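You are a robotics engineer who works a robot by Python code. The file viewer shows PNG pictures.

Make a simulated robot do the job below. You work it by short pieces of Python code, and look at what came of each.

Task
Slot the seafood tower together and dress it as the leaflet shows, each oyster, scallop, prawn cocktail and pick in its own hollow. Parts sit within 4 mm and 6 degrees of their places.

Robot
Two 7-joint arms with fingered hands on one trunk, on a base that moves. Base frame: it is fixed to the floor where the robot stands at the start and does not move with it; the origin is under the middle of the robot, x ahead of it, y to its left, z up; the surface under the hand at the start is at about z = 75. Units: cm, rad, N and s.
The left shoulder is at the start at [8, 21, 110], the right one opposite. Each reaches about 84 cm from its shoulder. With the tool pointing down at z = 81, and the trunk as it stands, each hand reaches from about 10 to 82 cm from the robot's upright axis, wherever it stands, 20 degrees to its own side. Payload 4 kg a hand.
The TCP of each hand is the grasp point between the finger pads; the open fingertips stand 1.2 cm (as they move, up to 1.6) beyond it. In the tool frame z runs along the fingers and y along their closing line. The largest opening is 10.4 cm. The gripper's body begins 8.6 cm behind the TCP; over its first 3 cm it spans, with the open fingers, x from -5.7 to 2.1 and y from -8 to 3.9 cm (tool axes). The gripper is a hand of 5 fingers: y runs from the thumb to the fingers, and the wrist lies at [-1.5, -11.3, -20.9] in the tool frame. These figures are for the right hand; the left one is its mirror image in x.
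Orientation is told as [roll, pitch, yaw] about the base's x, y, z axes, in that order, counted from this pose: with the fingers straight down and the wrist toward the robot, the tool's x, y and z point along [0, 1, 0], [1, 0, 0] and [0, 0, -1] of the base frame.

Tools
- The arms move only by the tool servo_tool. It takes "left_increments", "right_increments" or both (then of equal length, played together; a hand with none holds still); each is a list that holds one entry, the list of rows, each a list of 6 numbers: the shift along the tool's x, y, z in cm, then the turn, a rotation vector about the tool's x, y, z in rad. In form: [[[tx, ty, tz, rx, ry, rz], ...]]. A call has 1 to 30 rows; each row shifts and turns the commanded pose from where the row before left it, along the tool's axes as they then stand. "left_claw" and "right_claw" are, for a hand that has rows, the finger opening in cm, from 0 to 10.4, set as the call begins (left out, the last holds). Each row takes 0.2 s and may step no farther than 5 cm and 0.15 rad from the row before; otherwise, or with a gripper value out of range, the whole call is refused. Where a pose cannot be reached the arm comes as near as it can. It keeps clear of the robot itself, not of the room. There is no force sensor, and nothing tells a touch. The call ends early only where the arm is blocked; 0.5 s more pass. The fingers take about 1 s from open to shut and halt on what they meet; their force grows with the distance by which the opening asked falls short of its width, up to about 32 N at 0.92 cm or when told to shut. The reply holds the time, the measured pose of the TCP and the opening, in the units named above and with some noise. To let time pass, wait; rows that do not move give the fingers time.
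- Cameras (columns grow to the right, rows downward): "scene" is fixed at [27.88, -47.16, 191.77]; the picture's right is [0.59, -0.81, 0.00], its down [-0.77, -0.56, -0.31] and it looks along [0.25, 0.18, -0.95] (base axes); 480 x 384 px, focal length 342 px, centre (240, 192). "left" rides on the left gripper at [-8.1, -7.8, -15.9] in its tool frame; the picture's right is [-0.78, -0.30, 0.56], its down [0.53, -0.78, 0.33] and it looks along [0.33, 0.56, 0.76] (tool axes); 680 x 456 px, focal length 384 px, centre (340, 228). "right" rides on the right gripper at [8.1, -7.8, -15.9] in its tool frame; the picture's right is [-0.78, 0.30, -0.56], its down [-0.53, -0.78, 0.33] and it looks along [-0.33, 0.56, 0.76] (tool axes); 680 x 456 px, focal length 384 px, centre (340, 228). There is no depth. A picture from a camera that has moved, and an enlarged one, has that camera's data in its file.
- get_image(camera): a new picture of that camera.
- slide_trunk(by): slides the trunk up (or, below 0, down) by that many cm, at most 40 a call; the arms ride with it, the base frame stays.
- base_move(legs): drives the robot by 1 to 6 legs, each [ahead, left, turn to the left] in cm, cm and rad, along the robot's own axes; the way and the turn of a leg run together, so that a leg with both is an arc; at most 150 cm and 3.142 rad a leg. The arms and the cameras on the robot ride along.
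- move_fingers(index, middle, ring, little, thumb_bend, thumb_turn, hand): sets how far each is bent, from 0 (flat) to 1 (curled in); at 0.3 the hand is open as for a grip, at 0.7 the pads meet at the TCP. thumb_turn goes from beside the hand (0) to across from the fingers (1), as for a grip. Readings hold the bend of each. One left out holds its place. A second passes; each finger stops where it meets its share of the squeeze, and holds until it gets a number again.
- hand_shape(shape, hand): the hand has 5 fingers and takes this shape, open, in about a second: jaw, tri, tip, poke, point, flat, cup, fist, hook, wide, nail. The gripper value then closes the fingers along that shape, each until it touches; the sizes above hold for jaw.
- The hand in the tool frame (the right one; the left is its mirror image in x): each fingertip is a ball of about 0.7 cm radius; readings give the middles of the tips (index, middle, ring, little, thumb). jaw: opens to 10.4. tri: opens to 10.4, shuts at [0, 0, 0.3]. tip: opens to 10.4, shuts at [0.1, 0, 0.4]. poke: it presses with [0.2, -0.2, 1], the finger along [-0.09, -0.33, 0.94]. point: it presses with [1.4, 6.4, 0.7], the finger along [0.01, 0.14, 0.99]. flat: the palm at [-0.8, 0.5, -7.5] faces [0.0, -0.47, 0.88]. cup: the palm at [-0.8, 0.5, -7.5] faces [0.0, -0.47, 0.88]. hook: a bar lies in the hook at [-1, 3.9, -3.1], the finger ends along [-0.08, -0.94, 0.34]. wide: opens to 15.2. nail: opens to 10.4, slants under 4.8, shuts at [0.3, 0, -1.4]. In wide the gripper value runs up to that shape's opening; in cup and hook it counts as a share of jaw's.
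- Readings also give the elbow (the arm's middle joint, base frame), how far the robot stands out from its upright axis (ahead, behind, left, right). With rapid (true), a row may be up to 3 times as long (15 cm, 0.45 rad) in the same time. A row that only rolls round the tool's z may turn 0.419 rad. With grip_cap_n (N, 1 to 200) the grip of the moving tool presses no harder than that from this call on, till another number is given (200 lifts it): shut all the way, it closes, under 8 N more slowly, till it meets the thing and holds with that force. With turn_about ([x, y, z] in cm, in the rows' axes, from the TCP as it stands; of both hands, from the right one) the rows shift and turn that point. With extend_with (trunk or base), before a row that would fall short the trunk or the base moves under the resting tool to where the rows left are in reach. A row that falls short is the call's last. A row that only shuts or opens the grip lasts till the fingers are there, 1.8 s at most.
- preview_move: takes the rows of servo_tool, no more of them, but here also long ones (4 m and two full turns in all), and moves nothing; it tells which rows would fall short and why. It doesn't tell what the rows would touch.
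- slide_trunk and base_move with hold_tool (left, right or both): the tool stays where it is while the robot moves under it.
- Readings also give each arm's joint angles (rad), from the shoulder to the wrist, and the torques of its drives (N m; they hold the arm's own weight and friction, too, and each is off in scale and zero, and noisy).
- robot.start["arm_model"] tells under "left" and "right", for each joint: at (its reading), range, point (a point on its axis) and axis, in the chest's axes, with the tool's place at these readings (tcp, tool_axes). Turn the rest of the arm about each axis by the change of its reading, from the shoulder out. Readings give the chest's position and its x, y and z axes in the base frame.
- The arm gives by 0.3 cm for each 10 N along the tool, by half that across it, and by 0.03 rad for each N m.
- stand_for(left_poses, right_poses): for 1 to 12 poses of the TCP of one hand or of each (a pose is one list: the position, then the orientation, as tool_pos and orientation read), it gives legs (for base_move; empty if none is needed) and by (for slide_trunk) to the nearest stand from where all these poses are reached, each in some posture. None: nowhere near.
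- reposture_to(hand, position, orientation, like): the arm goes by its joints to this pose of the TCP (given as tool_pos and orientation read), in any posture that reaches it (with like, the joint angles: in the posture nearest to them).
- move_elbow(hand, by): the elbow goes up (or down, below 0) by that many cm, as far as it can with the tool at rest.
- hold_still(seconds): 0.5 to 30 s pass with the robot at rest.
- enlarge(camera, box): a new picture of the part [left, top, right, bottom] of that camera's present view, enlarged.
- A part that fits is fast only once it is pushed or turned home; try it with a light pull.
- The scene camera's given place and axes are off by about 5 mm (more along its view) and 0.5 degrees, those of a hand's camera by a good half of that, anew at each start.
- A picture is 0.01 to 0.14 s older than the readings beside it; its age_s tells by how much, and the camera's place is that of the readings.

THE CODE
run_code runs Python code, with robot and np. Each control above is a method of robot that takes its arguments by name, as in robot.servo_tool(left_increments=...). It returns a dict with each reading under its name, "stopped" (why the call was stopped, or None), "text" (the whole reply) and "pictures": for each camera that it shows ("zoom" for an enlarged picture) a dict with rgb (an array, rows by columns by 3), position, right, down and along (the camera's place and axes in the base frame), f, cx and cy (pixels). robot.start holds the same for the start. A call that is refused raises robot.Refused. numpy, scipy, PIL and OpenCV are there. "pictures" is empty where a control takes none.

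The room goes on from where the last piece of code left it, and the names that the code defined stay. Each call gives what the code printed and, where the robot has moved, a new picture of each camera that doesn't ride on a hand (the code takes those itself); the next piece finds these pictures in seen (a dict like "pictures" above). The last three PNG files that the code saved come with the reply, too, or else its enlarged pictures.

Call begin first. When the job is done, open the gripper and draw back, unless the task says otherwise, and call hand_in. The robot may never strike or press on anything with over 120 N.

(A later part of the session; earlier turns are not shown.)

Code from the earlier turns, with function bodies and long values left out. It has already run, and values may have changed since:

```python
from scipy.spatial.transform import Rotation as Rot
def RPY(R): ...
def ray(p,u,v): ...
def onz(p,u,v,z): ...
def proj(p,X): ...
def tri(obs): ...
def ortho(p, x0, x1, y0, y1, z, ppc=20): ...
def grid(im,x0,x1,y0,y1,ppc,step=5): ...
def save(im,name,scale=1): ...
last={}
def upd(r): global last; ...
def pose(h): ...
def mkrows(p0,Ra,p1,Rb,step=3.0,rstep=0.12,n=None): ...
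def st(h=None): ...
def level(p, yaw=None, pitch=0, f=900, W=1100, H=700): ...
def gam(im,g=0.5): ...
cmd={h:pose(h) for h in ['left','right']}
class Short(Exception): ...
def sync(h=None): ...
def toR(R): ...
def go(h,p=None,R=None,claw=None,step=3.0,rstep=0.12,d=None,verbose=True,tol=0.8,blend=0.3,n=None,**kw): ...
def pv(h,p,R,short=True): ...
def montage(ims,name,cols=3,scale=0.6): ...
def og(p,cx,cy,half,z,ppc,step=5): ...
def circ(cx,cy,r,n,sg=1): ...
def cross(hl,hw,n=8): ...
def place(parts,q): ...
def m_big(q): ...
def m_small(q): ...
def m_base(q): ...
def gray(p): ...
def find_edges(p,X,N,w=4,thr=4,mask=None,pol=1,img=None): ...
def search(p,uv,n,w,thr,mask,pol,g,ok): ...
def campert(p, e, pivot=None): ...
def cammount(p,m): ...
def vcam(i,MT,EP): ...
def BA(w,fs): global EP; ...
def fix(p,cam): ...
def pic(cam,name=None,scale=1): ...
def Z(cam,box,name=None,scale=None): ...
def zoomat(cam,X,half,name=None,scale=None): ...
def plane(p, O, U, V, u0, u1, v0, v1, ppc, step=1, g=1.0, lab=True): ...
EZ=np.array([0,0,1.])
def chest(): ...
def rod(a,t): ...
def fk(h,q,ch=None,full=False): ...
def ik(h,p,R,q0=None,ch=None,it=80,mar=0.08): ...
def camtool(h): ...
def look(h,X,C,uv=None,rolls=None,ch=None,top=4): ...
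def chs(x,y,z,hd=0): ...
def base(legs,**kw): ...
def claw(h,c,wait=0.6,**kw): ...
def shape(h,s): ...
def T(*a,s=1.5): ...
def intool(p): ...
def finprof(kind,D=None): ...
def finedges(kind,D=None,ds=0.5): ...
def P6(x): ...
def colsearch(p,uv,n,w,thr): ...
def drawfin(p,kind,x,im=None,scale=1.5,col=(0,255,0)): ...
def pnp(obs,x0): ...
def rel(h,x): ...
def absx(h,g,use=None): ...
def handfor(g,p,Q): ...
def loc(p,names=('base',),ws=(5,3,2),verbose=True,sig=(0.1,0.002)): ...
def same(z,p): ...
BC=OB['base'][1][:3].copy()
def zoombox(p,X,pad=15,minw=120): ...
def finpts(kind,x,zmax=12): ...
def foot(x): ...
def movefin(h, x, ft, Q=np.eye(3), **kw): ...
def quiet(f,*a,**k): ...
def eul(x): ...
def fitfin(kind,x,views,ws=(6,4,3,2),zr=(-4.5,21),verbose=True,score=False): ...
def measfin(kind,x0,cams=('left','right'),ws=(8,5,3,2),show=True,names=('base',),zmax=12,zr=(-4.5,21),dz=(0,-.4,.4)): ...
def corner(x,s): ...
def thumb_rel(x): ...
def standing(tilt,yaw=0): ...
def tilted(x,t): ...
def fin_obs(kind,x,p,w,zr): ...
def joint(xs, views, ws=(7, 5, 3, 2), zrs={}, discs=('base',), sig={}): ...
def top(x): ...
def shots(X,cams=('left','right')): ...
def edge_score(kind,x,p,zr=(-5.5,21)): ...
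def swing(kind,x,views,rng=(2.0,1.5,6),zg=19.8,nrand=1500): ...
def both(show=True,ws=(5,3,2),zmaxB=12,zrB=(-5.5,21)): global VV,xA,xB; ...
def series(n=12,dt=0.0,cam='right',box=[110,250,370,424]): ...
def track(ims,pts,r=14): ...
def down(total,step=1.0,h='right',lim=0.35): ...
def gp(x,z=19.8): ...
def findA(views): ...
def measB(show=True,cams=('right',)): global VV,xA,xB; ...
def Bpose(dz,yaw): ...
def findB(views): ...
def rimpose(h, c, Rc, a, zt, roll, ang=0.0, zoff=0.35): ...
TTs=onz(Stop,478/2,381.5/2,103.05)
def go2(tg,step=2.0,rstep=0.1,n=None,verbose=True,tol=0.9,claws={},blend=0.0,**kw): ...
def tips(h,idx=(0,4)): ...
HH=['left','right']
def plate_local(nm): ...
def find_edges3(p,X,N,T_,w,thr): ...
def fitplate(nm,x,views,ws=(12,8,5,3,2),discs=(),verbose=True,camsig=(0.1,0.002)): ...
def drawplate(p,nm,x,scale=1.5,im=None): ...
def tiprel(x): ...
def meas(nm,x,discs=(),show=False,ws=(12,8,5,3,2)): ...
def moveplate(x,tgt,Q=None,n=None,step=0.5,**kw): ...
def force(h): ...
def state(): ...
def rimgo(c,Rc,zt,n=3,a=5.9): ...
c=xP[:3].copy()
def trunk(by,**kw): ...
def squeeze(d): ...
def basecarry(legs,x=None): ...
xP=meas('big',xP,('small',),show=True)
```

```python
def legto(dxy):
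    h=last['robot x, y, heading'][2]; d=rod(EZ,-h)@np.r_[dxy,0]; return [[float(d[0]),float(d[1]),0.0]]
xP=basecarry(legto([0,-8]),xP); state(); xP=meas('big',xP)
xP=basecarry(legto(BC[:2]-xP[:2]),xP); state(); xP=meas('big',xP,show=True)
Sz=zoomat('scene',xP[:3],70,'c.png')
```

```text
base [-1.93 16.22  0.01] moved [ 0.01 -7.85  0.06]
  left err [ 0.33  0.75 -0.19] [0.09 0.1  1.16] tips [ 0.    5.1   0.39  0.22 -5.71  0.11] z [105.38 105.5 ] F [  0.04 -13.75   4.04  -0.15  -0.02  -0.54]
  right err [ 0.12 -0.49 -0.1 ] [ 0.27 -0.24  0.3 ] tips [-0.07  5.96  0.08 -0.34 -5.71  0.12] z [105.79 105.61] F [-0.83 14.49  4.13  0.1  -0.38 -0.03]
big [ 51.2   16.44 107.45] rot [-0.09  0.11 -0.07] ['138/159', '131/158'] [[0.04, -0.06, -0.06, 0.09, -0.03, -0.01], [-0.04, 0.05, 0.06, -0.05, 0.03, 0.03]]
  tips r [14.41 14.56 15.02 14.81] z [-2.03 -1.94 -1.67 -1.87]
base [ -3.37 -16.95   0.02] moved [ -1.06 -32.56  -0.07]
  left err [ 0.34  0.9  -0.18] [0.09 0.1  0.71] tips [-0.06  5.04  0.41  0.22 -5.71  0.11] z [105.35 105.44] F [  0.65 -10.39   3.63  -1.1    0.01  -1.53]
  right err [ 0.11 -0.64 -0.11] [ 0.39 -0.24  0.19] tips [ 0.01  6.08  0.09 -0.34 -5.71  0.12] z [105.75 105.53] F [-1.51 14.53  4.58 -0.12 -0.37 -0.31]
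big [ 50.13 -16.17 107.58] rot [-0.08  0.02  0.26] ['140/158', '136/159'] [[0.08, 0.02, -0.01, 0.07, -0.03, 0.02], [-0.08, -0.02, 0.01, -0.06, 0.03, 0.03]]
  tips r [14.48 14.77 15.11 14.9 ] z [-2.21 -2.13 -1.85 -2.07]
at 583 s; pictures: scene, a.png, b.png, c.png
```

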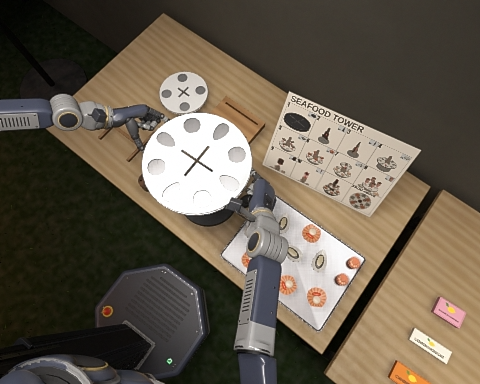

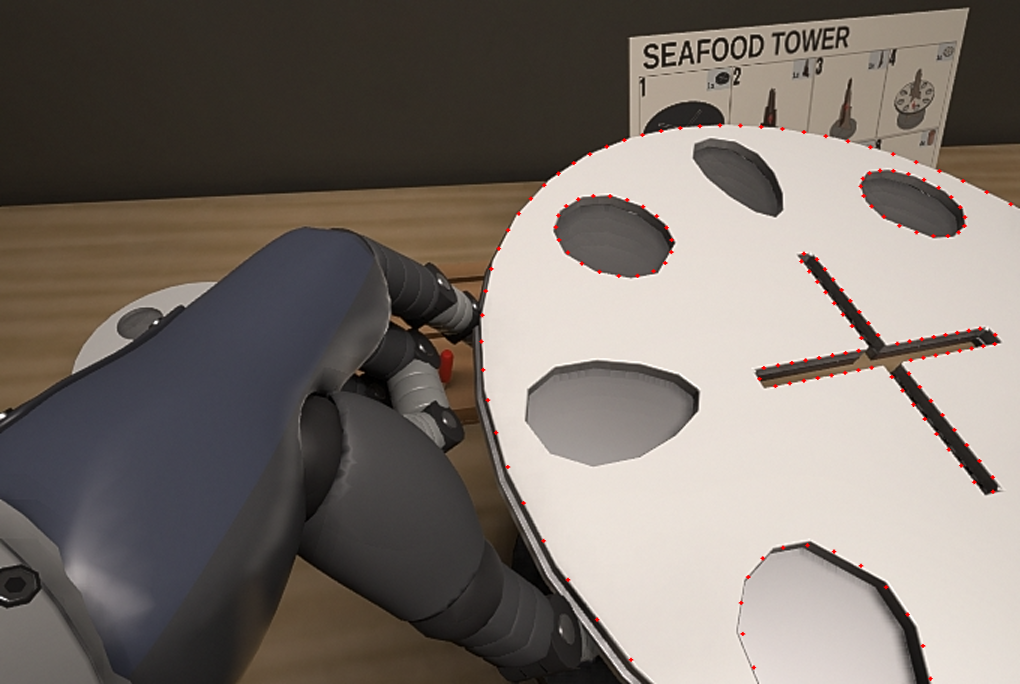

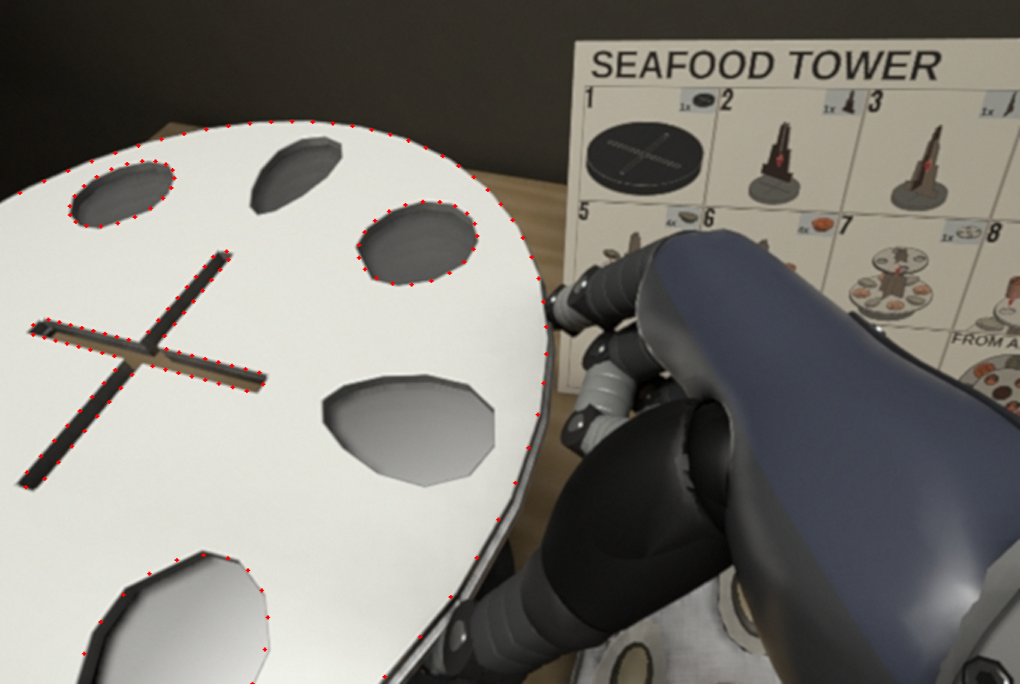

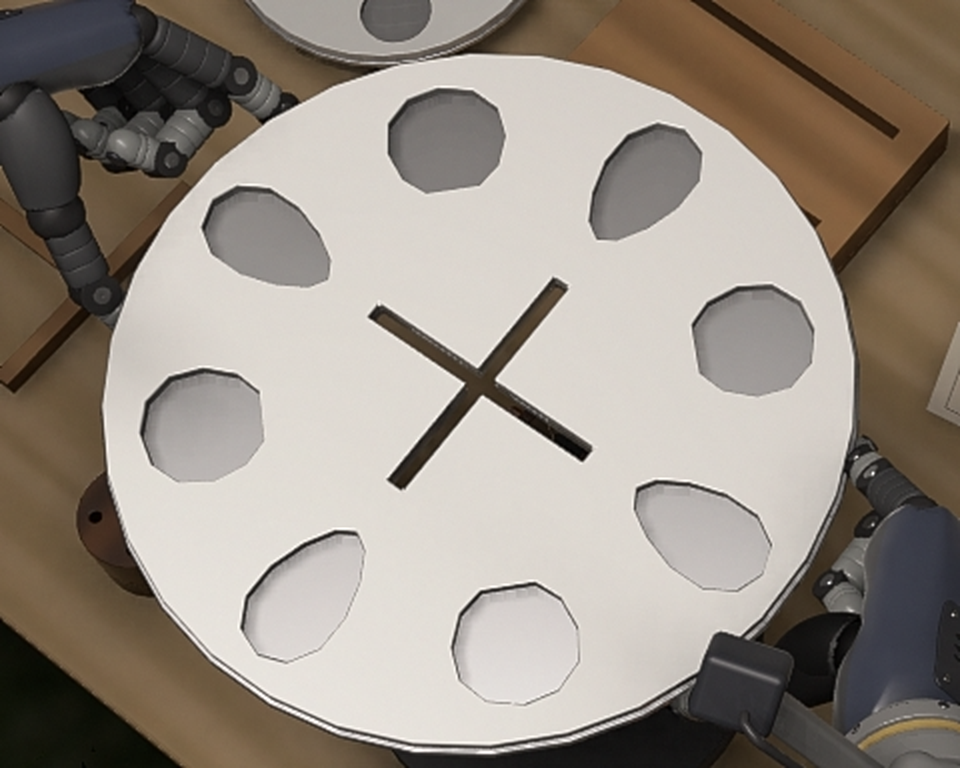

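```python
def meas3(nm,x,half=70,show=True,discs=()):
    x,vv=fitplate(nm,x,[pic('left'),pic('right')],discs=discs)
    z=zoomat('scene',x[:3],half)
    xs,_=fitplate(nm,x,[z],ws=(8,5,3,2),verbose=False)
    o=z['position']; d=xs[:3]-o; ps=o+d*(x[2]-o[2])/d[2]
    print('  scene centre',ps,'(own z %.2f)'%xs[2],'rot',eul(xs),' minus tower',ps[:2]-TTs[:2])
    if show:
        zz=zoomat('scene',x[:3],30); save(gam(zz['rgb'],0.6),'c.png',2)
    return x,ps
trunk(-2.8); xP[2]-=2.8; upd(robot.hold_still(seconds=0.7)); state()
xP,ps=meas3('big',xP)
```

```text
left err [ 0.52  0.9  -0.1 ] [-0.02 -0.08  0.88] tips [-0.05  5.08  0.48  0.22 -5.71  0.11] z [102.59 102.7 ] F [  1.86 -13.02   2.65  -0.61   0.04  -1.05]
  right err [ 0.13 -0.49 -0.21] [ 0.39 -0.3   0.19] tips [ 0.02  6.    0.03 -0.34 -5.71  0.12] z [102.91 102.63] F [ 0.76 15.16  4.   -0.04 -0.11  0.03]
big [ 50.21 -16.09 104.66] rot [0.03 0.21 0.31] ['142/159', '134/158'] [[0.05, -0.01, 0.04, 0.01, -0.04, 0.01], [-0.05, 0.01, -0.04, -0.03, 0.03, 0.02]]
  scene centre [ 50.26 -16.11 104.66] (own z 104.82) rot [-0.04  0.31  0.33]  minus tower [0.06 0.34]
at 589 s; pictures: scene, c.png
```

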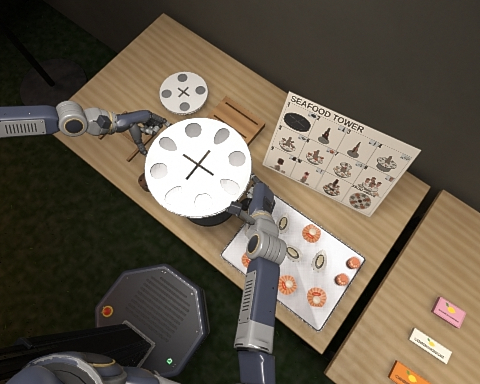

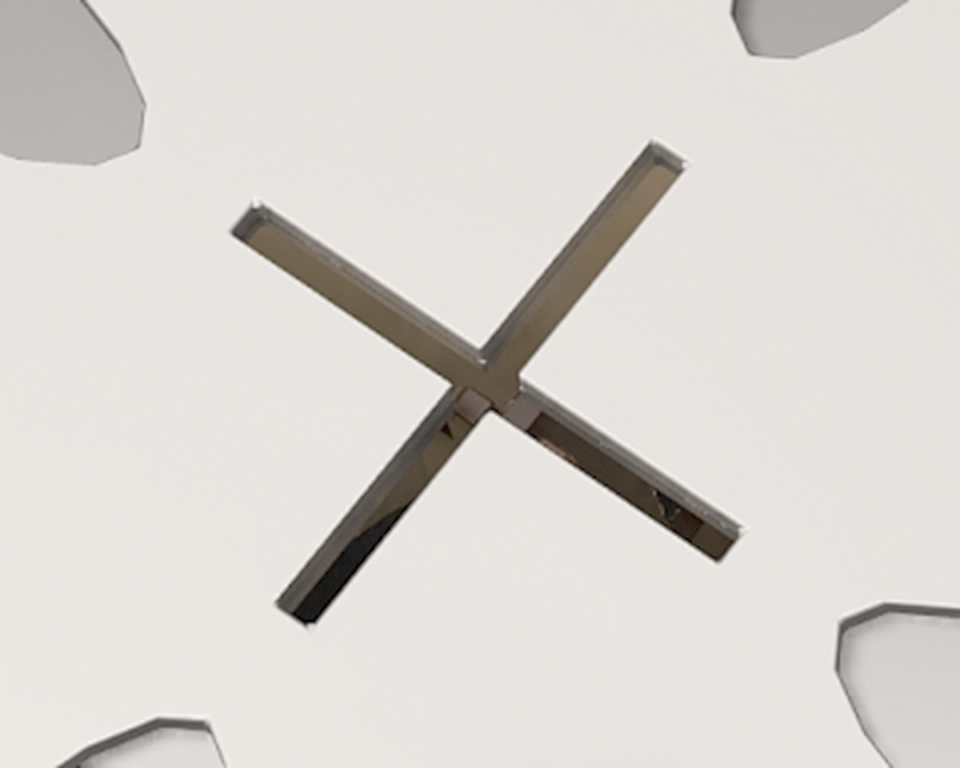

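```python
def shiftplate(d,n=3):
    go2({h:(cmd[h][0]+d,cmd[h][1]) for h in HH},n=n,verbose=False,tol=2.2); upd(robot.hold_still(seconds=0.6))
for it in range(5):
    e=ps[:2]-TTs[:2]
    if np.abs(e).max()<0.06: break
    d=np.r_[-e*0.9,0]; shiftplate(d); xP[:3]+=d
    xP,ps=meas3('big',xP)
state()
```

```text
big [ 50.12 -16.49 104.68] rot [0.03 0.11 0.18] ['141/160', '136/159'] [[0.07, -0.01, 0.04, 0.05, -0.0, 0.02], [-0.07, 0.01, -0.04, -0.08, 0.0, 0.02]]
  scene centre [ 50.14 -16.48 104.68] (own z 104.76) rot [-0.    0.36  0.27]  minus tower [-0.07 -0.03]
big [ 50.15 -16.5  104.68] rot [-0.04  0.39  0.4 ] ['137/159', '136/158'] [[-0.01, 0.0, -0.07, 0.08, -0.03, -0.05], [0.01, -0.0, 0.07, -0.03, 0.03, 0.05]]
  scene centre [ 50.21 -16.49 104.68] (own z 104.79) rot [-0.13  0.56  0.38]  minus tower [ 0.01 -0.04]
  left err [ 0.39  0.8  -0.26] [0.03 0.04 0.88] tips [-0.02  5.12  0.4   0.22 -5.71  0.11] z [102.46 102.55] F [ -3.26 -14.45   4.46   0.58  -0.57   0.78]
  right err [ 0.19 -0.51 -0.22] [ 0.38 -0.12  0.07] tips [-0.09  6.05  0.18 -0.29 -5.71  0.09] z [102.7  102.69] F [ 0.18 14.29  4.61 -0.1  -0.09  0.03]
at 600 s; pictures: scene, c.png
```

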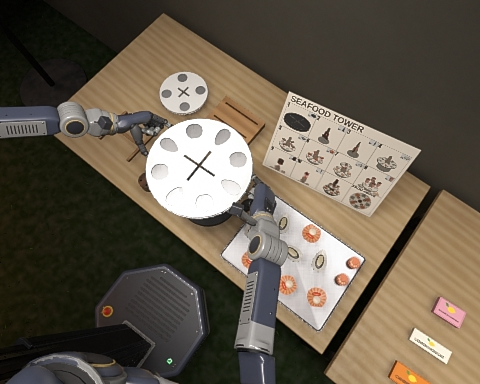

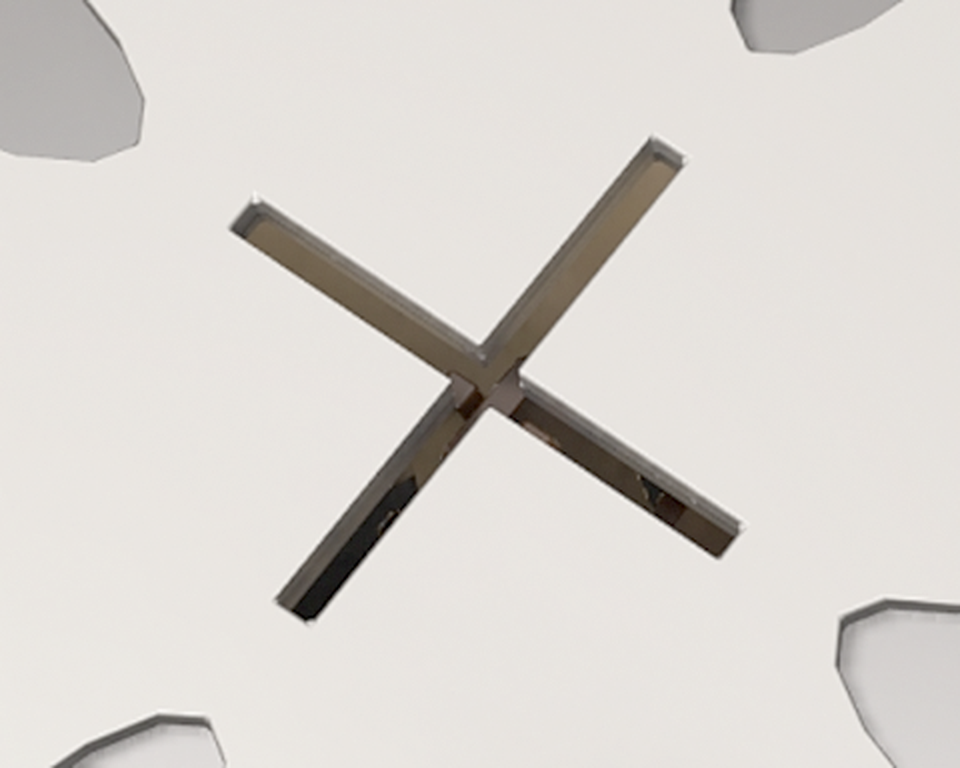

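```python
trunk(-0.85); xP[2]-=0.7; upd(robot.hold_still(seconds=0.5)); state()
xP,ps=meas3('big',xP)
```

```text
left err [ 0.49  0.75 -0.2 ] [0.03 0.15 0.88] tips [-0.01  5.01  0.31  0.22 -5.71  0.11] z [101.72 101.78] F [  0.84 -11.97   4.19  -0.54   0.1   -1.12]
  right err [ 0.3  -0.49 -0.09] [ 0.33 -0.35  0.25] tips [-0.07  5.99  0.12 -0.29 -5.71  0.09] z [102.06 101.95] F [-1.65 13.95  4.05  0.14 -0.49 -0.15]
big [ 50.17 -16.47 103.83] rot [0.02 0.41 0.45] ['140/159', '137/158'] [[0.09, -0.01, 0.04, 0.02, -0.03, 0.02], [-0.09, 0.01, -0.03, -0.04, 0.03, 0.04]]
  scene centre [ 50.26 -16.46 103.83] (own z 104.00) rot [0.04 0.54 0.42]  minus tower [ 0.05 -0.02]
at 605 s; pictures: scene, c.png
```

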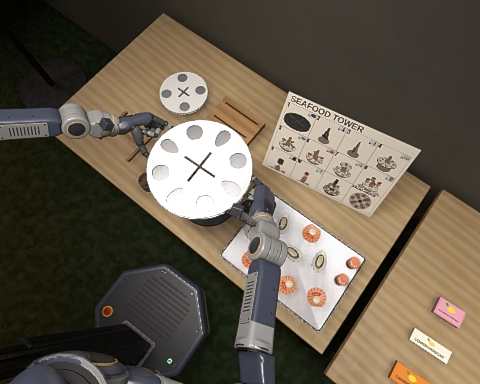

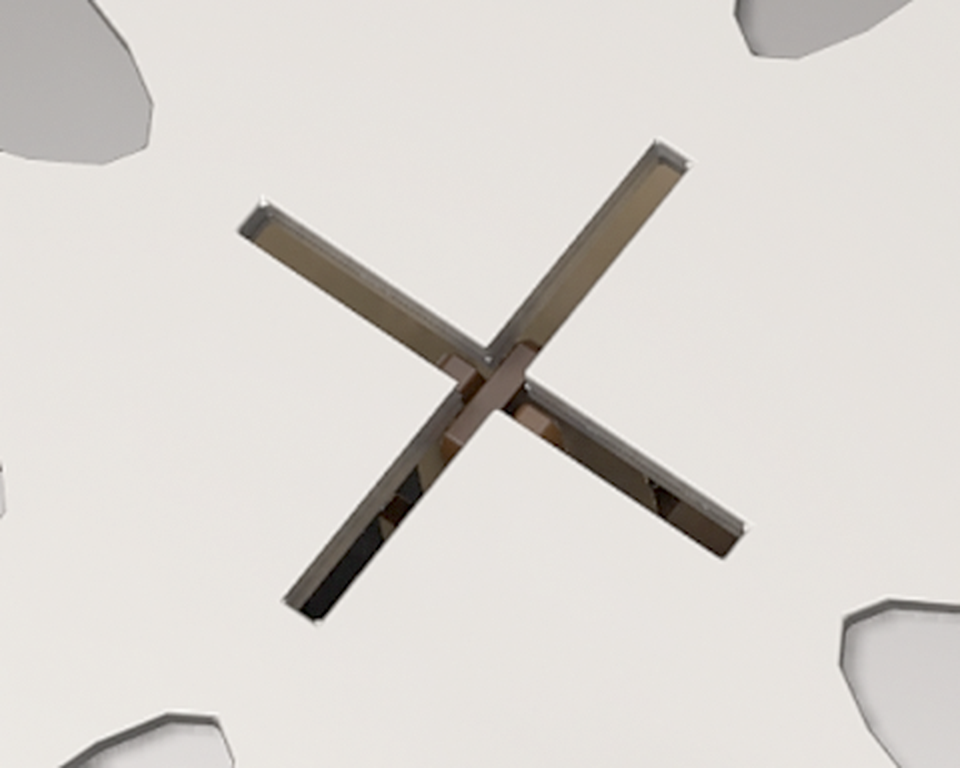

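```python
def lowerplate(nm,x,steps,lim=0.25):
    for s in steps:
        z0=x[2]; trunk(-s); upd(robot.hold_still(seconds=0.5))
        x=quiet(meas,nm,x-[0,0,s*.9,0,0,0],ws=(10,6,3,2))
        print('step',s,'plate',x[:3],eul(x),'went',round(z0-x[2],2),'F',force('left')[:3],force('right')[:3])
        if z0-x[2]<s-lim: print('lagging'); break
    return x
xP=lowerplate('big',xP,[0.7,0.7,1.0,2,3,3.2])
xP,ps=meas3('big',xP)
```

```text
step 0.7 plate [ 50.13 -16.51 103.17] [-0.13  0.47  0.46] went 0.66 F [  0.16 -12.08   2.46] [-0.62 14.15  4.33]
step 0.7 plate [ 50.08 -16.49 102.44] [-0.12  0.53  0.46] went 0.73 F [ -1.85 -14.76   3.79] [-2.01 14.71  5.  ]
step 1.0 plate [ 50.21 -16.51 101.49] [0.02 0.55 0.4 ] went 0.94 F [  1.15 -10.76   2.97] [-1.43 13.99  4.03]
step 2 plate [ 50.1  -16.55  99.42] [-0.15  0.67  0.56] went 2.08 F [ -1.37 -13.8    4.42] [-3.34 14.79  4.49]
step 3 plate [ 50.15 -16.54  96.42] [-0.03  0.65  0.47] went 3.0 F [  1.25 -10.93   3.47] [-0.31 13.39  4.07]
step 3.2 plate [ 50.08 -16.45  93.25] [-0.12  0.85  0.47] went 3.17 F [  0.43 -13.7    2.97] [ 1.82 13.21  3.83]
big [ 50.07 -16.49  93.25] rot [-0.2   1.    0.49] ['103/120', '102/121'] [[0.08, -0.03, -0.05, 0.07, 0.0, 0.05], [-0.08, 0.03, 0.05, -0.04, -0.0, 0.0]]
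  scene centre [ 50.15 -16.48  93.25] (own z 93.41) rot [-0.16  1.06  0.48]  minus tower [-0.06 -0.04]
at 625 s; pictures: scene, c.png
```

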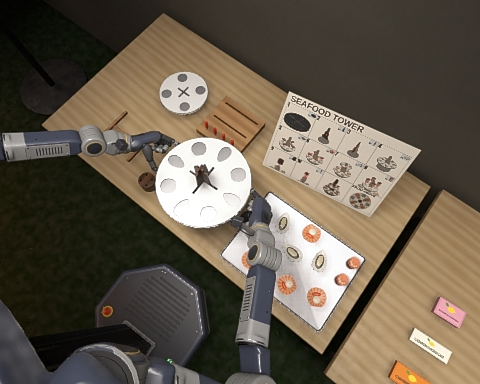

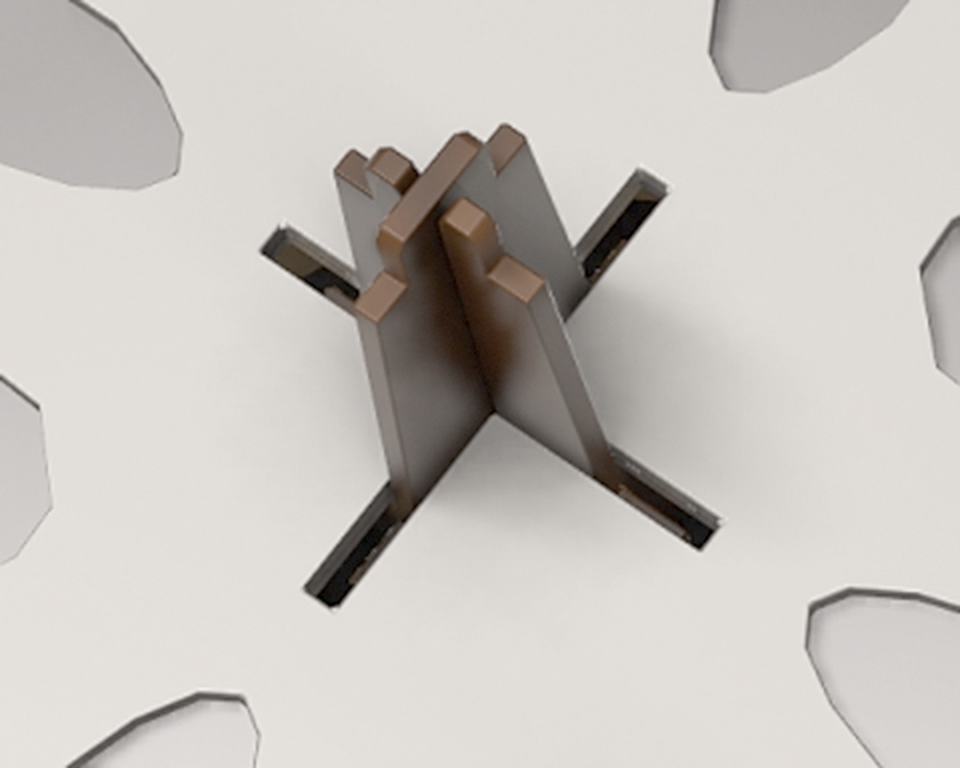

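```python
xP=lowerplate('big',xP,[0.9,0.8,2,2.5,2])
Z('scene',[215,185,315,265],'a.png'); pic('right','b.png',1.5); st()
```

```text
step 0.9 plate [ 50.06 -16.51  92.37] [-0.17  0.86  0.57] went 0.88 F [ -0.52 -14.77   3.89] [ 0.42 14.13  4.37]
step 0.8 plate [ 50.08 -16.56  91.56] [-0.31  0.94  0.57] went 0.81 F [  0.32 -11.75   2.8 ] [ 0.79 13.02  4.59]
step 2 plate [ 50.07 -16.51  89.64] [-0.16  0.84  0.44] went 1.92 F [ 1.59 -9.94  2.39] [ 0.33 14.23  3.73]
step 2.5 plate [ 49.96 -16.47  87.11] [-0.13  1.03  0.49] went 2.53 F [ -0.44 -12.1    4.31] [-0.84 13.46  3.33]
step 2 plate [ 50.08 -16.55  85.06] [-0.27  0.98  0.6 ] went 2.05 F [ -1.45 -13.2    4.02] [-2.3  14.16  4.3 ]
left pos [50.17, -2.75, 83.1] rpy [-0.734, 0.006, 0.042] open 8.62 q [1.049, 1.073, -1.997, 1.445, 1.412, -0.216, 0.609] elb [16.08, 28.79, 109.65]
right pos [50.82, -30.01, 83.39] rpy [0.723, 0.003, 0.015] open 9.41 q [1.147, 0.869, -1.759, 1.422, 1.398, -0.478, 0.33] elb [13.61, -59.4, 103.98]
at 641 s; pictures: scene, a.png, b.png
```

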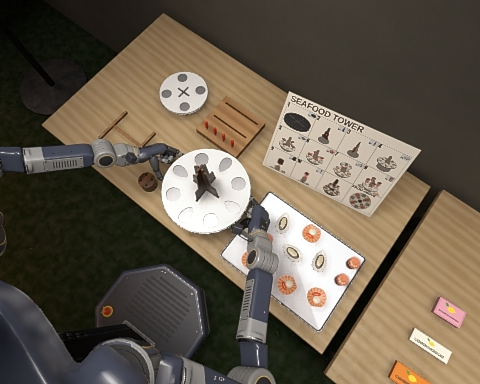

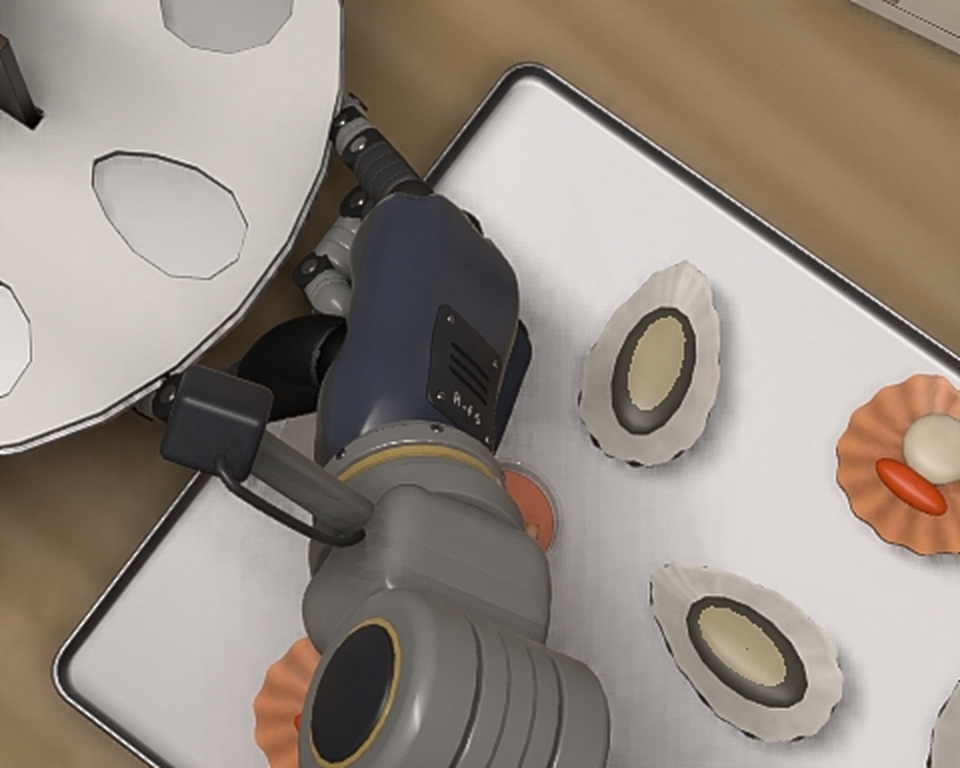

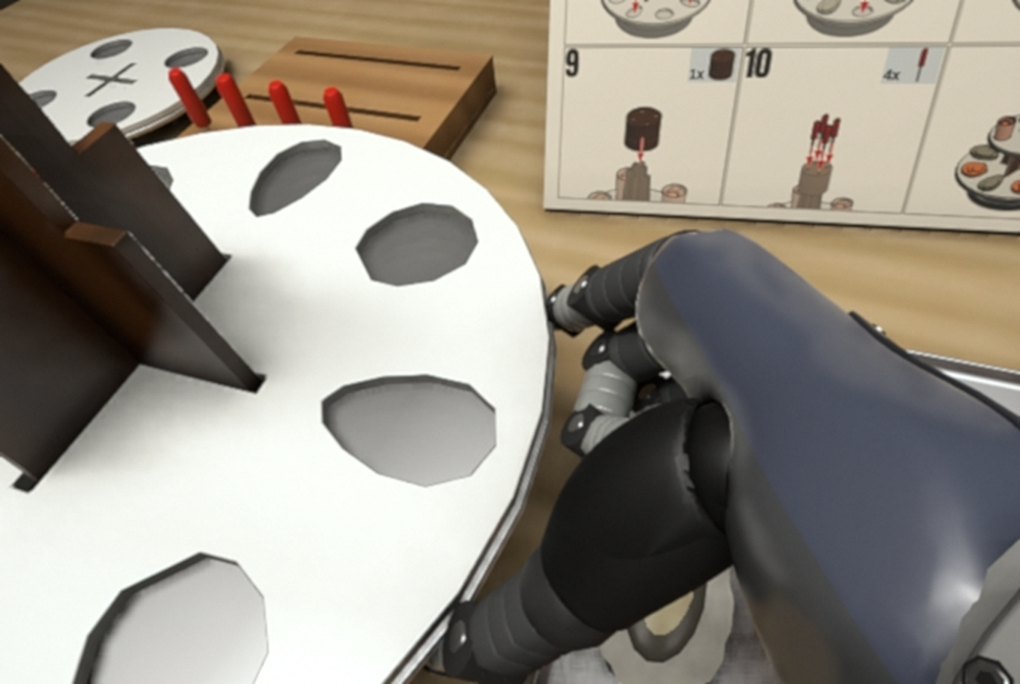

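```python
xP=lowerplate('big',xP,[1.2,0.9,0.5,0.4,0.3,0.3],lim=0.17)
state()
```

```text
step 1.2 plate [ 50.05 -16.5   83.91] [-0.14  0.96  0.51] went 1.15 F [ -1.76 -13.11   3.98] [-0.06 13.74  4.13]
step 0.9 plate [ 50.07 -16.52  83.01] [-0.44  1.21  0.52] went 0.9 F [  0.46 -10.02   3.28] [-2.   13.32  3.81]
step 0.5 plate [ 50.03 -16.56  82.55] [-0.22  1.37  0.58] went 0.46 F [ -1.02 -11.54   4.36] [-0.99 13.44  4.38]
step 0.4 plate [ 50.1  -16.45  82.18] [-0.1   1.36  0.55] went 0.37 F [  0.03 -11.69   3.94] [ 0.84 12.91  3.79]
step 0.3 plate [ 50.03 -16.53  82.06] [-0.28  0.53  0.5 ] went 0.12 F [ -1.44 -14.66   2.31] [-1.43 15.34  2.76]
lagging
  left err [ 0.45  0.76 -0.17] [ 0.05 -0.3   0.99] tips [-0.13  5.07  0.42  0.06 -5.64  0.03] z [79.69 79.83] F [ -1.44 -14.66   2.31   0.48  -0.23   0.43]
  right err [-0.02 -0.42  0.  ] [ 0.45 -0.52  0.19] tips [ 0.14  5.91  0.15 -0.35 -5.59  0.02] z [80.18 79.93] F [-1.43 15.34  2.76 -0.48 -0.24 -0.67]
at 656 s; pictures: scene
```

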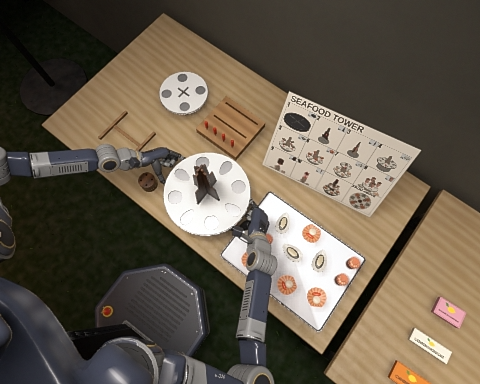

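```python
trunk(-0.2)
squeeze(-0.5); squeeze(-0.6); upd(robot.hold_still(seconds=0.5)); state()
u=np.array([0,1.,0])
go2({'left':(cmd['left'][0]+[0,1.4,0.4],cmd['left'][1]),'right':(cmd['right'][0]+[0,-1.4,0.4],cmd['right'][1])},n=4,verbose=False,tol=2)
upd(robot.hold_still(seconds=0.5)); state(); xP=meas('big',xP)
go2({'left':(cmd['left'][0]+[0,1.5,6],cmd['left'][1]),'right':(cmd['right'][0]+[0,-1.5,6],cmd['right'][1])},n=6,verbose=False,tol=2)
sync(); upd(robot.hold_still(seconds=0.5)); xP=meas('big',xP,show=True)
```

```text
left err [ 0.35  0.03 -0.06] [-0.25 -0.08  0.02] tips [-0.14  4.9   0.42 -0.26 -5.63  0.14] z [79.58 79.89] F [ 2.94  2.08 -1.07 -1.56  0.04 -1.72]
  right err [-0.07  0.2   0.07] [ 0.5  -0.29  0.7 ] tips [ 0.02  5.88  0.19  0.15 -5.58  0.09] z [79.92 80.1 ] F [ 1.35  1.13  1.66 -0.09  0.12 -0.08]
  left err [ 0.33 -0.11 -0.11] [-0.19 -0.14 -0.04] tips [-0.08  5.74  0.11  0.   -5.95  0.16] z [80.13 80.05] F [ 1.52 -0.24 -0.01 -0.06  0.26 -0.28]
  right err [-0.08  0.22  0.02] [ 0.61 -0.18  0.65] tips [ 0.02  5.88  0.19  0.01 -5.92  0.05] z [80.26 80.4 ] F [ 0.13  0.4  -0.38 -0.   -0.04 -0.06]
big [ 50.01 -16.52  81.94] rot [0.   0.02 0.73] ['79/96', '82/96'] [[0.08, -0.03, -0.01, 0.07, -0.0, 0.05], [-0.08, 0.03, 0.01, -0.07, 0.0, 0.0]]
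  tips r [16.35 16.16 16.33 16.31] z [-1.82 -1.9  -1.68 -1.54]
big [ 50.07 -16.53  82.04] rot [-0.03  0.07  0.86] ['86/100', '88/100'] [[0.0, 0.01, -0.0, 0.04, -0.04, 0.04], [-0.0, -0.01, 0.0, -0.04, 0.04, -0.03]]
  tips r [17.77 17.77 17.81 17.77] z [4.25 4.17 4.22 4.35]
at 667 s; pictures: scene, a.png, b.png
```

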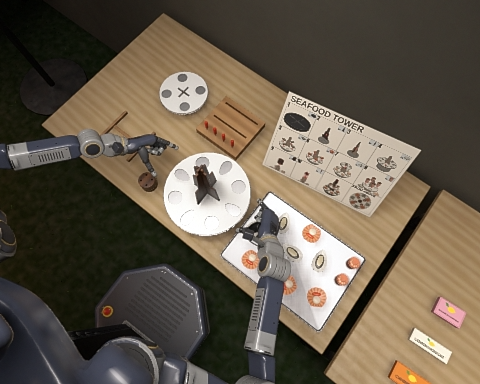

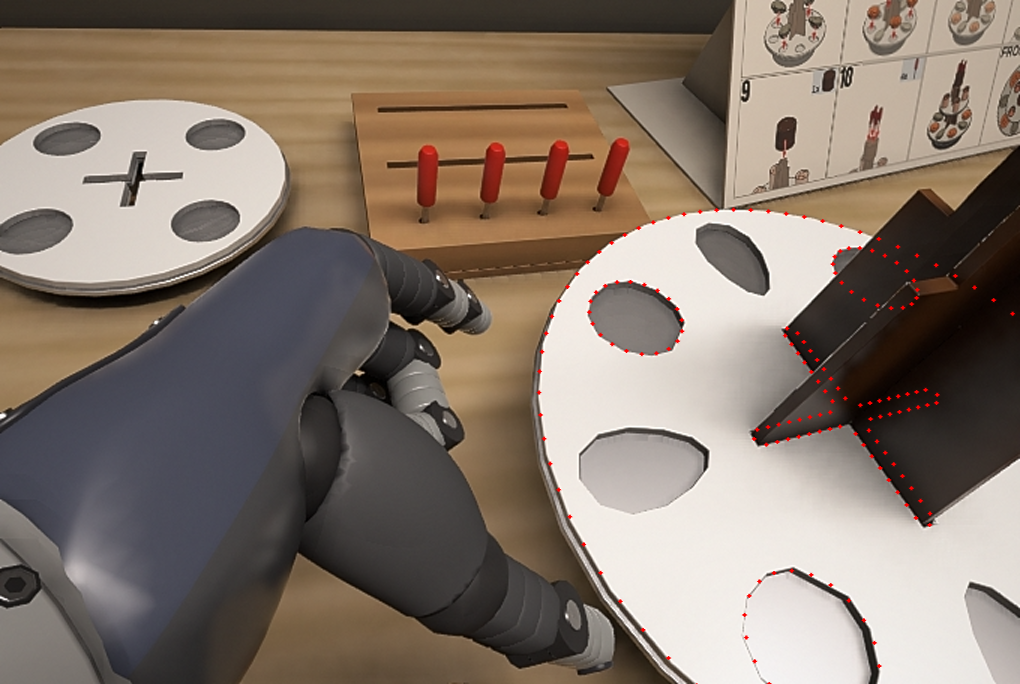

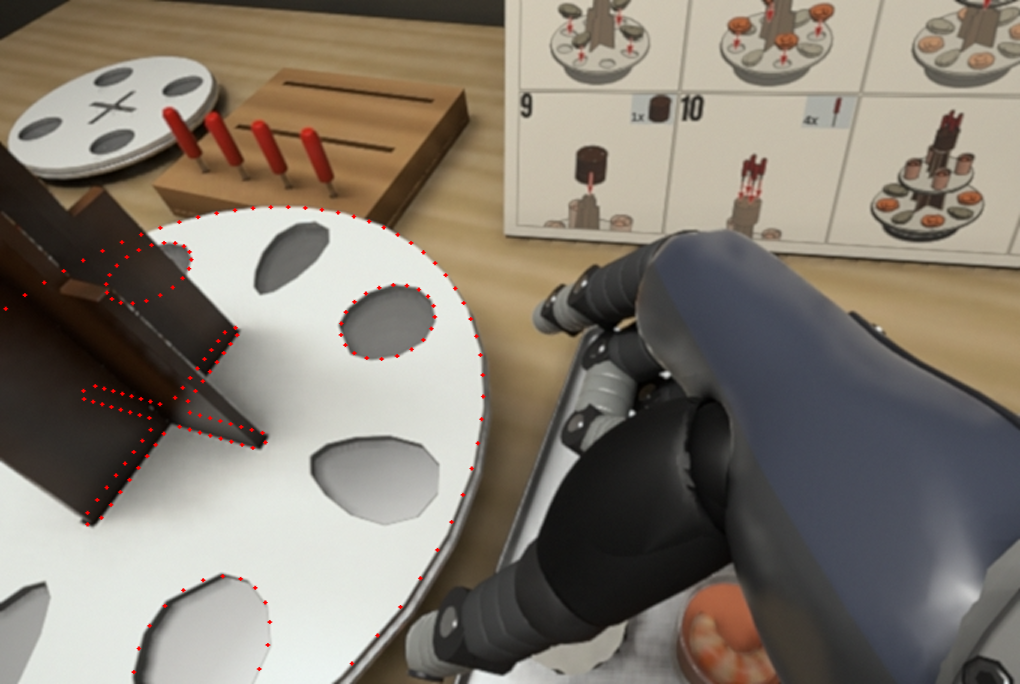

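```python
go2({'left':([46,12,100],[-0.3,0,0]),'right':([48,-42,100],[0.3,0,0])},step=2.5)
shape('right','jaw')
TV=[]
for p,R in [([52,-56,92],[0,0,-0.3]),([52,-70,94],[0,0,0.2]),([42,-62,92],[0,-0.5,0.2]),([40,-76,96],[0,-0.1,0.9])]:
    if pv('right',p,R):
        go('right',p,R); upd(robot.hold_still(seconds=0.5)); TV.append(pic('right'))
montage([v['rgb'] for v in TV],'a.png',2,0.9)
ST=Z('scene',[215,185,375,313],'b.png'); st('right')
```

```text
left at [46.14 11.85 99.99] err [ 0.14 -0.15 -0.01] rerr [ 0.17 -0.   -0.23]
right at [ 47.86 -42.1   99.88] err [-0.14 -0.1  -0.12] rerr [-0.    0.11  0.11]
right at [ 52.17 -55.98  91.8 ] err [ 0.17  0.02 -0.2 ] rerr [0.29 0.15 0.29] open 9.71
right at [ 51.9  -70.11  94.33] err [-0.1  -0.11  0.33] rerr [0.26 0.17 0.23] open 9.71
right at [ 41.69 -62.06  91.94] err [-0.31 -0.06 -0.06] rerr [-0.37 -0.19 -0.05] open 9.71
right at [ 40.03 -76.09  96.2 ] err [ 0.03 -0.09  0.2 ] rerr [-0.04 -0.04 -0.01] open 9.71
right pos [40.03, -76.08, 96.2] rpy [-0.001, -0.1, 0.9] open 9.71 q [1.29, 1.349, -0.915, 0.513, 1.637, -1.778, -1.653] elb [12.29, -65.68, 111.78]
at 687 s; pictures: scene, a.png, b.png
```

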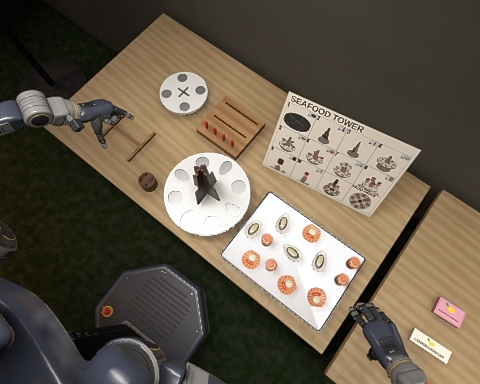

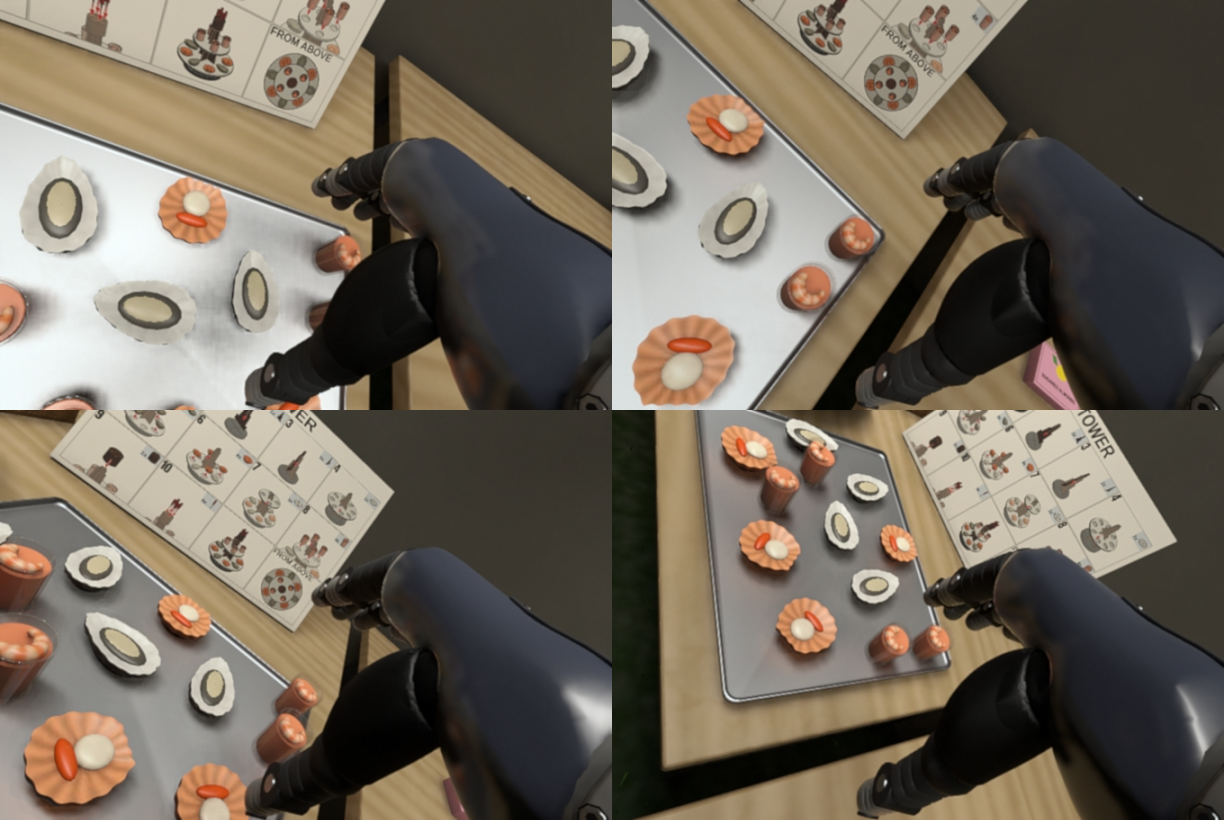

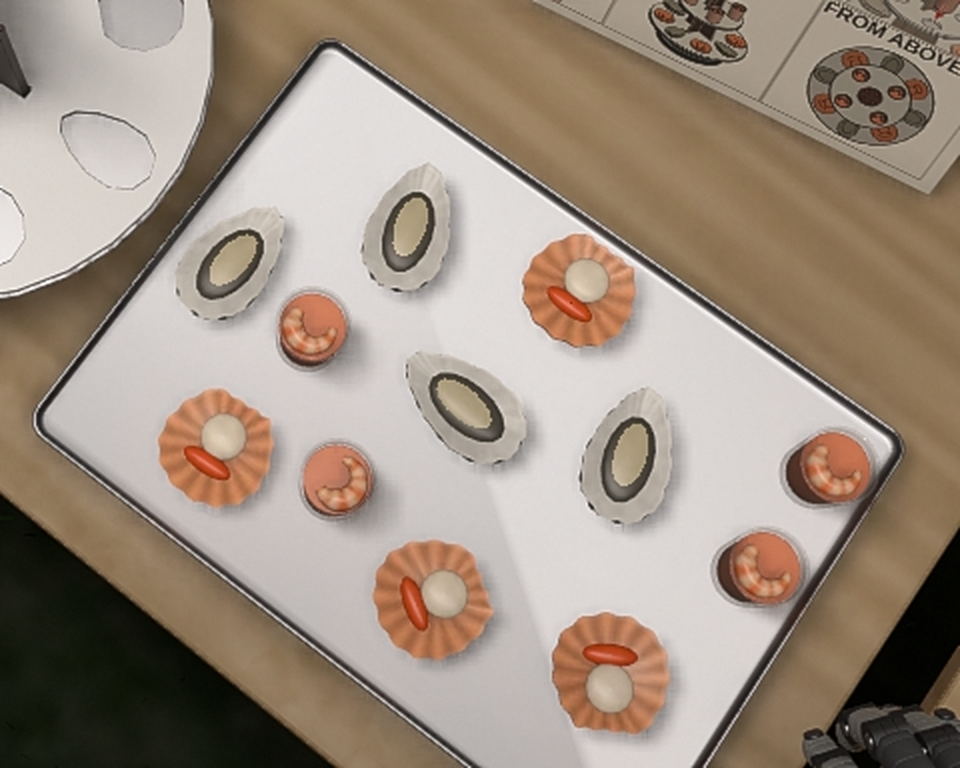

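```python
for C,uv in [([14,-68,80],(110,120)),([20,-80,80],(110,120)),([14,-60,80],(130,130))]:
    print(C); o=look('right',[45,-52,77],C,uv=uv,top=5)
```

```text
[14, -68, 80]
0.86 tcp [ 31.49 -70.79  73.  ] rpy [ 0.5  -0.79 -0.18] q [ 1.48  0.64  0.06  0.27  1.4  -1.63 -1.89] elb [  7.19 -53.42  94.21] wr [  9.24 -78.23  77.34]
0.87 tcp [ 26.58 -62.44  66.83] rpy [ 1.19 -0.   -0.58] q [ 1.46  0.5   0.41  0.32  0.84 -1.61 -1.06] elb [  7.77 -49.99  92.37] wr [  6.15 -73.02  73.11]
0.87 tcp [ 32.08 -71.53  75.19] rpy [ 0.25 -0.9   0.02] q [ 1.48  0.61  0.01  0.37  1.48 -1.66 -2.01] elb [  6.99 -52.71  93.76] wr [  9.6  -78.65  78.77]
0.89 tcp [ 32.48 -71.87  77.53] rpy [-0.07 -0.96  0.3 ] q [ 1.5   0.57 -0.05  0.48  1.57 -1.69 -2.12] elb [  6.56 -51.87  93.25] wr [  9.83 -78.81  80.29]
0.89 tcp [ 25.49 -60.32  66.9 ] rpy [ 1.29  0.17 -0.59] q [ 1.44  0.43  0.41  0.43  0.81 -1.66 -0.85] elb [  7.73 -48.02  91.53] wr [  5.44 -71.66  73.09]
[20, -80, 80]
[14, -60, 80]
0.82 tcp [ 28.72 -60.16  67.92] rpy [ 1.07 -0.26 -0.74] q [ 1.25  0.17  0.43  0.78  1.25 -1.52 -1.16] elb [  7.19 -40.05  89.64] wr [  6.1  -65.35  73.42]
0.82 tcp [ 28.12 -58.04  67.37] rpy [ 1.18 -0.09 -0.78] q [ 1.23  0.12  0.45  0.81  1.22 -1.52 -0.98] elb [  6.83 -38.83  89.53] wr [  5.67 -63.88  72.94]
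0.83 tcp [ 29.32 -62.12  68.89] rpy [ 0.95 -0.43 -0.68] q [ 1.26  0.2   0.41  0.78  1.29 -1.52 -1.33] elb [  7.41 -40.97  89.75] wr [  6.52 -66.69  74.2 ]
0.83 tcp [ 27.54 -55.85  67.27] rpy [ 1.28  0.08 -0.8 ] q [ 1.2   0.07  0.45  0.85  1.21 -1.52 -0.79] elb [  6.3  -37.36  89.47] wr [  5.26 -62.34  72.76]
0.83 tcp [ 29.9  -63.85  70.25] rpy [ 0.8  -0.58 -0.59] q [ 1.28  0.22  0.39  0.79  1.34 -1.53 -1.49] elb [  7.5  -41.56  89.84] wr [  6.92 -67.85  75.25]
at 687 s; pictures: none, as the robot has not moved
```

```python
o=look('right',[45,-50,77],[9,-62,83],uv=(130,130),top=0)
o=[a for a in o if a[0][2]>77][:4]
for a in o: print(a[0],RPY(a[1]),a[2])
p,R,q=o[0]
go('right',[32,-68,97],[0,-0.5,0.4])
if pv('right',p+[0,0,10],R):
    go('right',p+[0,0,10],R); print(tips('right',range(5)))
    if pv('right',p,R): go('right',p,R,step=2)
upd(robot.hold_still(seconds=0.5)); print(tips('right',range(5))); st('right')
SV=pic('right','a.png',1.5)
```

```text
[ 19.48 -46.71  78.63] [ 2.41  1.16 -0.11] [ 0.17 -0.63  0.84  1.43  1.79 -1.48  0.76]
[ 26.59 -67.96  78.78] [-0.01 -0.87  0.13] [ 1.48  0.26  0.23  1.03  1.4  -1.76 -1.88]
[ 26.97 -67.99  81.02] [-0.32 -0.89  0.4 ] [ 1.49  0.24  0.19  1.1   1.46 -1.78 -2.01]
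[ 27.2  -67.58  83.24] [-0.62 -0.85  0.66] [ 1.51  0.22  0.15  1.18  1.51 -1.81 -2.14]
right at [ 31.95 -67.99  96.7 ] err [-0.05  0.01 -0.3 ] rerr [-0.28 -0.24 -0.02] open 9.71
right [ 19.48 -46.71  88.63] [ 2.41  1.16 -0.11] right hand would fall short: row 11, 12, 13, 14, 15, 16, 17, 18, 19 (row 11: joint 1, 6 at its end (1 is at the shoulder); short by 0.6 cm and 0.052 rad; another posture of the arm reaches the last pose; with extend_with the robot looks for a place from which the rows are in reach)
right fingertips at the last pose, as now bent (base frame): [[22.3, -47.3, 83.5], [21.5, -45.8, 83.0], [20.5, -44.7, 82.4], [18.1, -44.5, 81.8], [17.2, -46.4, 94.0]]
[[ 36.53 -65.38  99.27]
 [ 37.33 -66.97  99.25]
 [ 37.89 -68.37  99.54]
 [ 37.38 -70.38 101.03]
 [ 27.26 -70.04  93.8 ]]
right pos [31.95, -67.99, 96.73] rpy [-0.008, -0.5, 0.403] open 9.71 q [1.824, 0.693, -0.682, 1.475, 1.593, -1.639, -1.131] elb [-0.02, -54.71, 95.65]
at 691 s; pictures: scene, a.png
```

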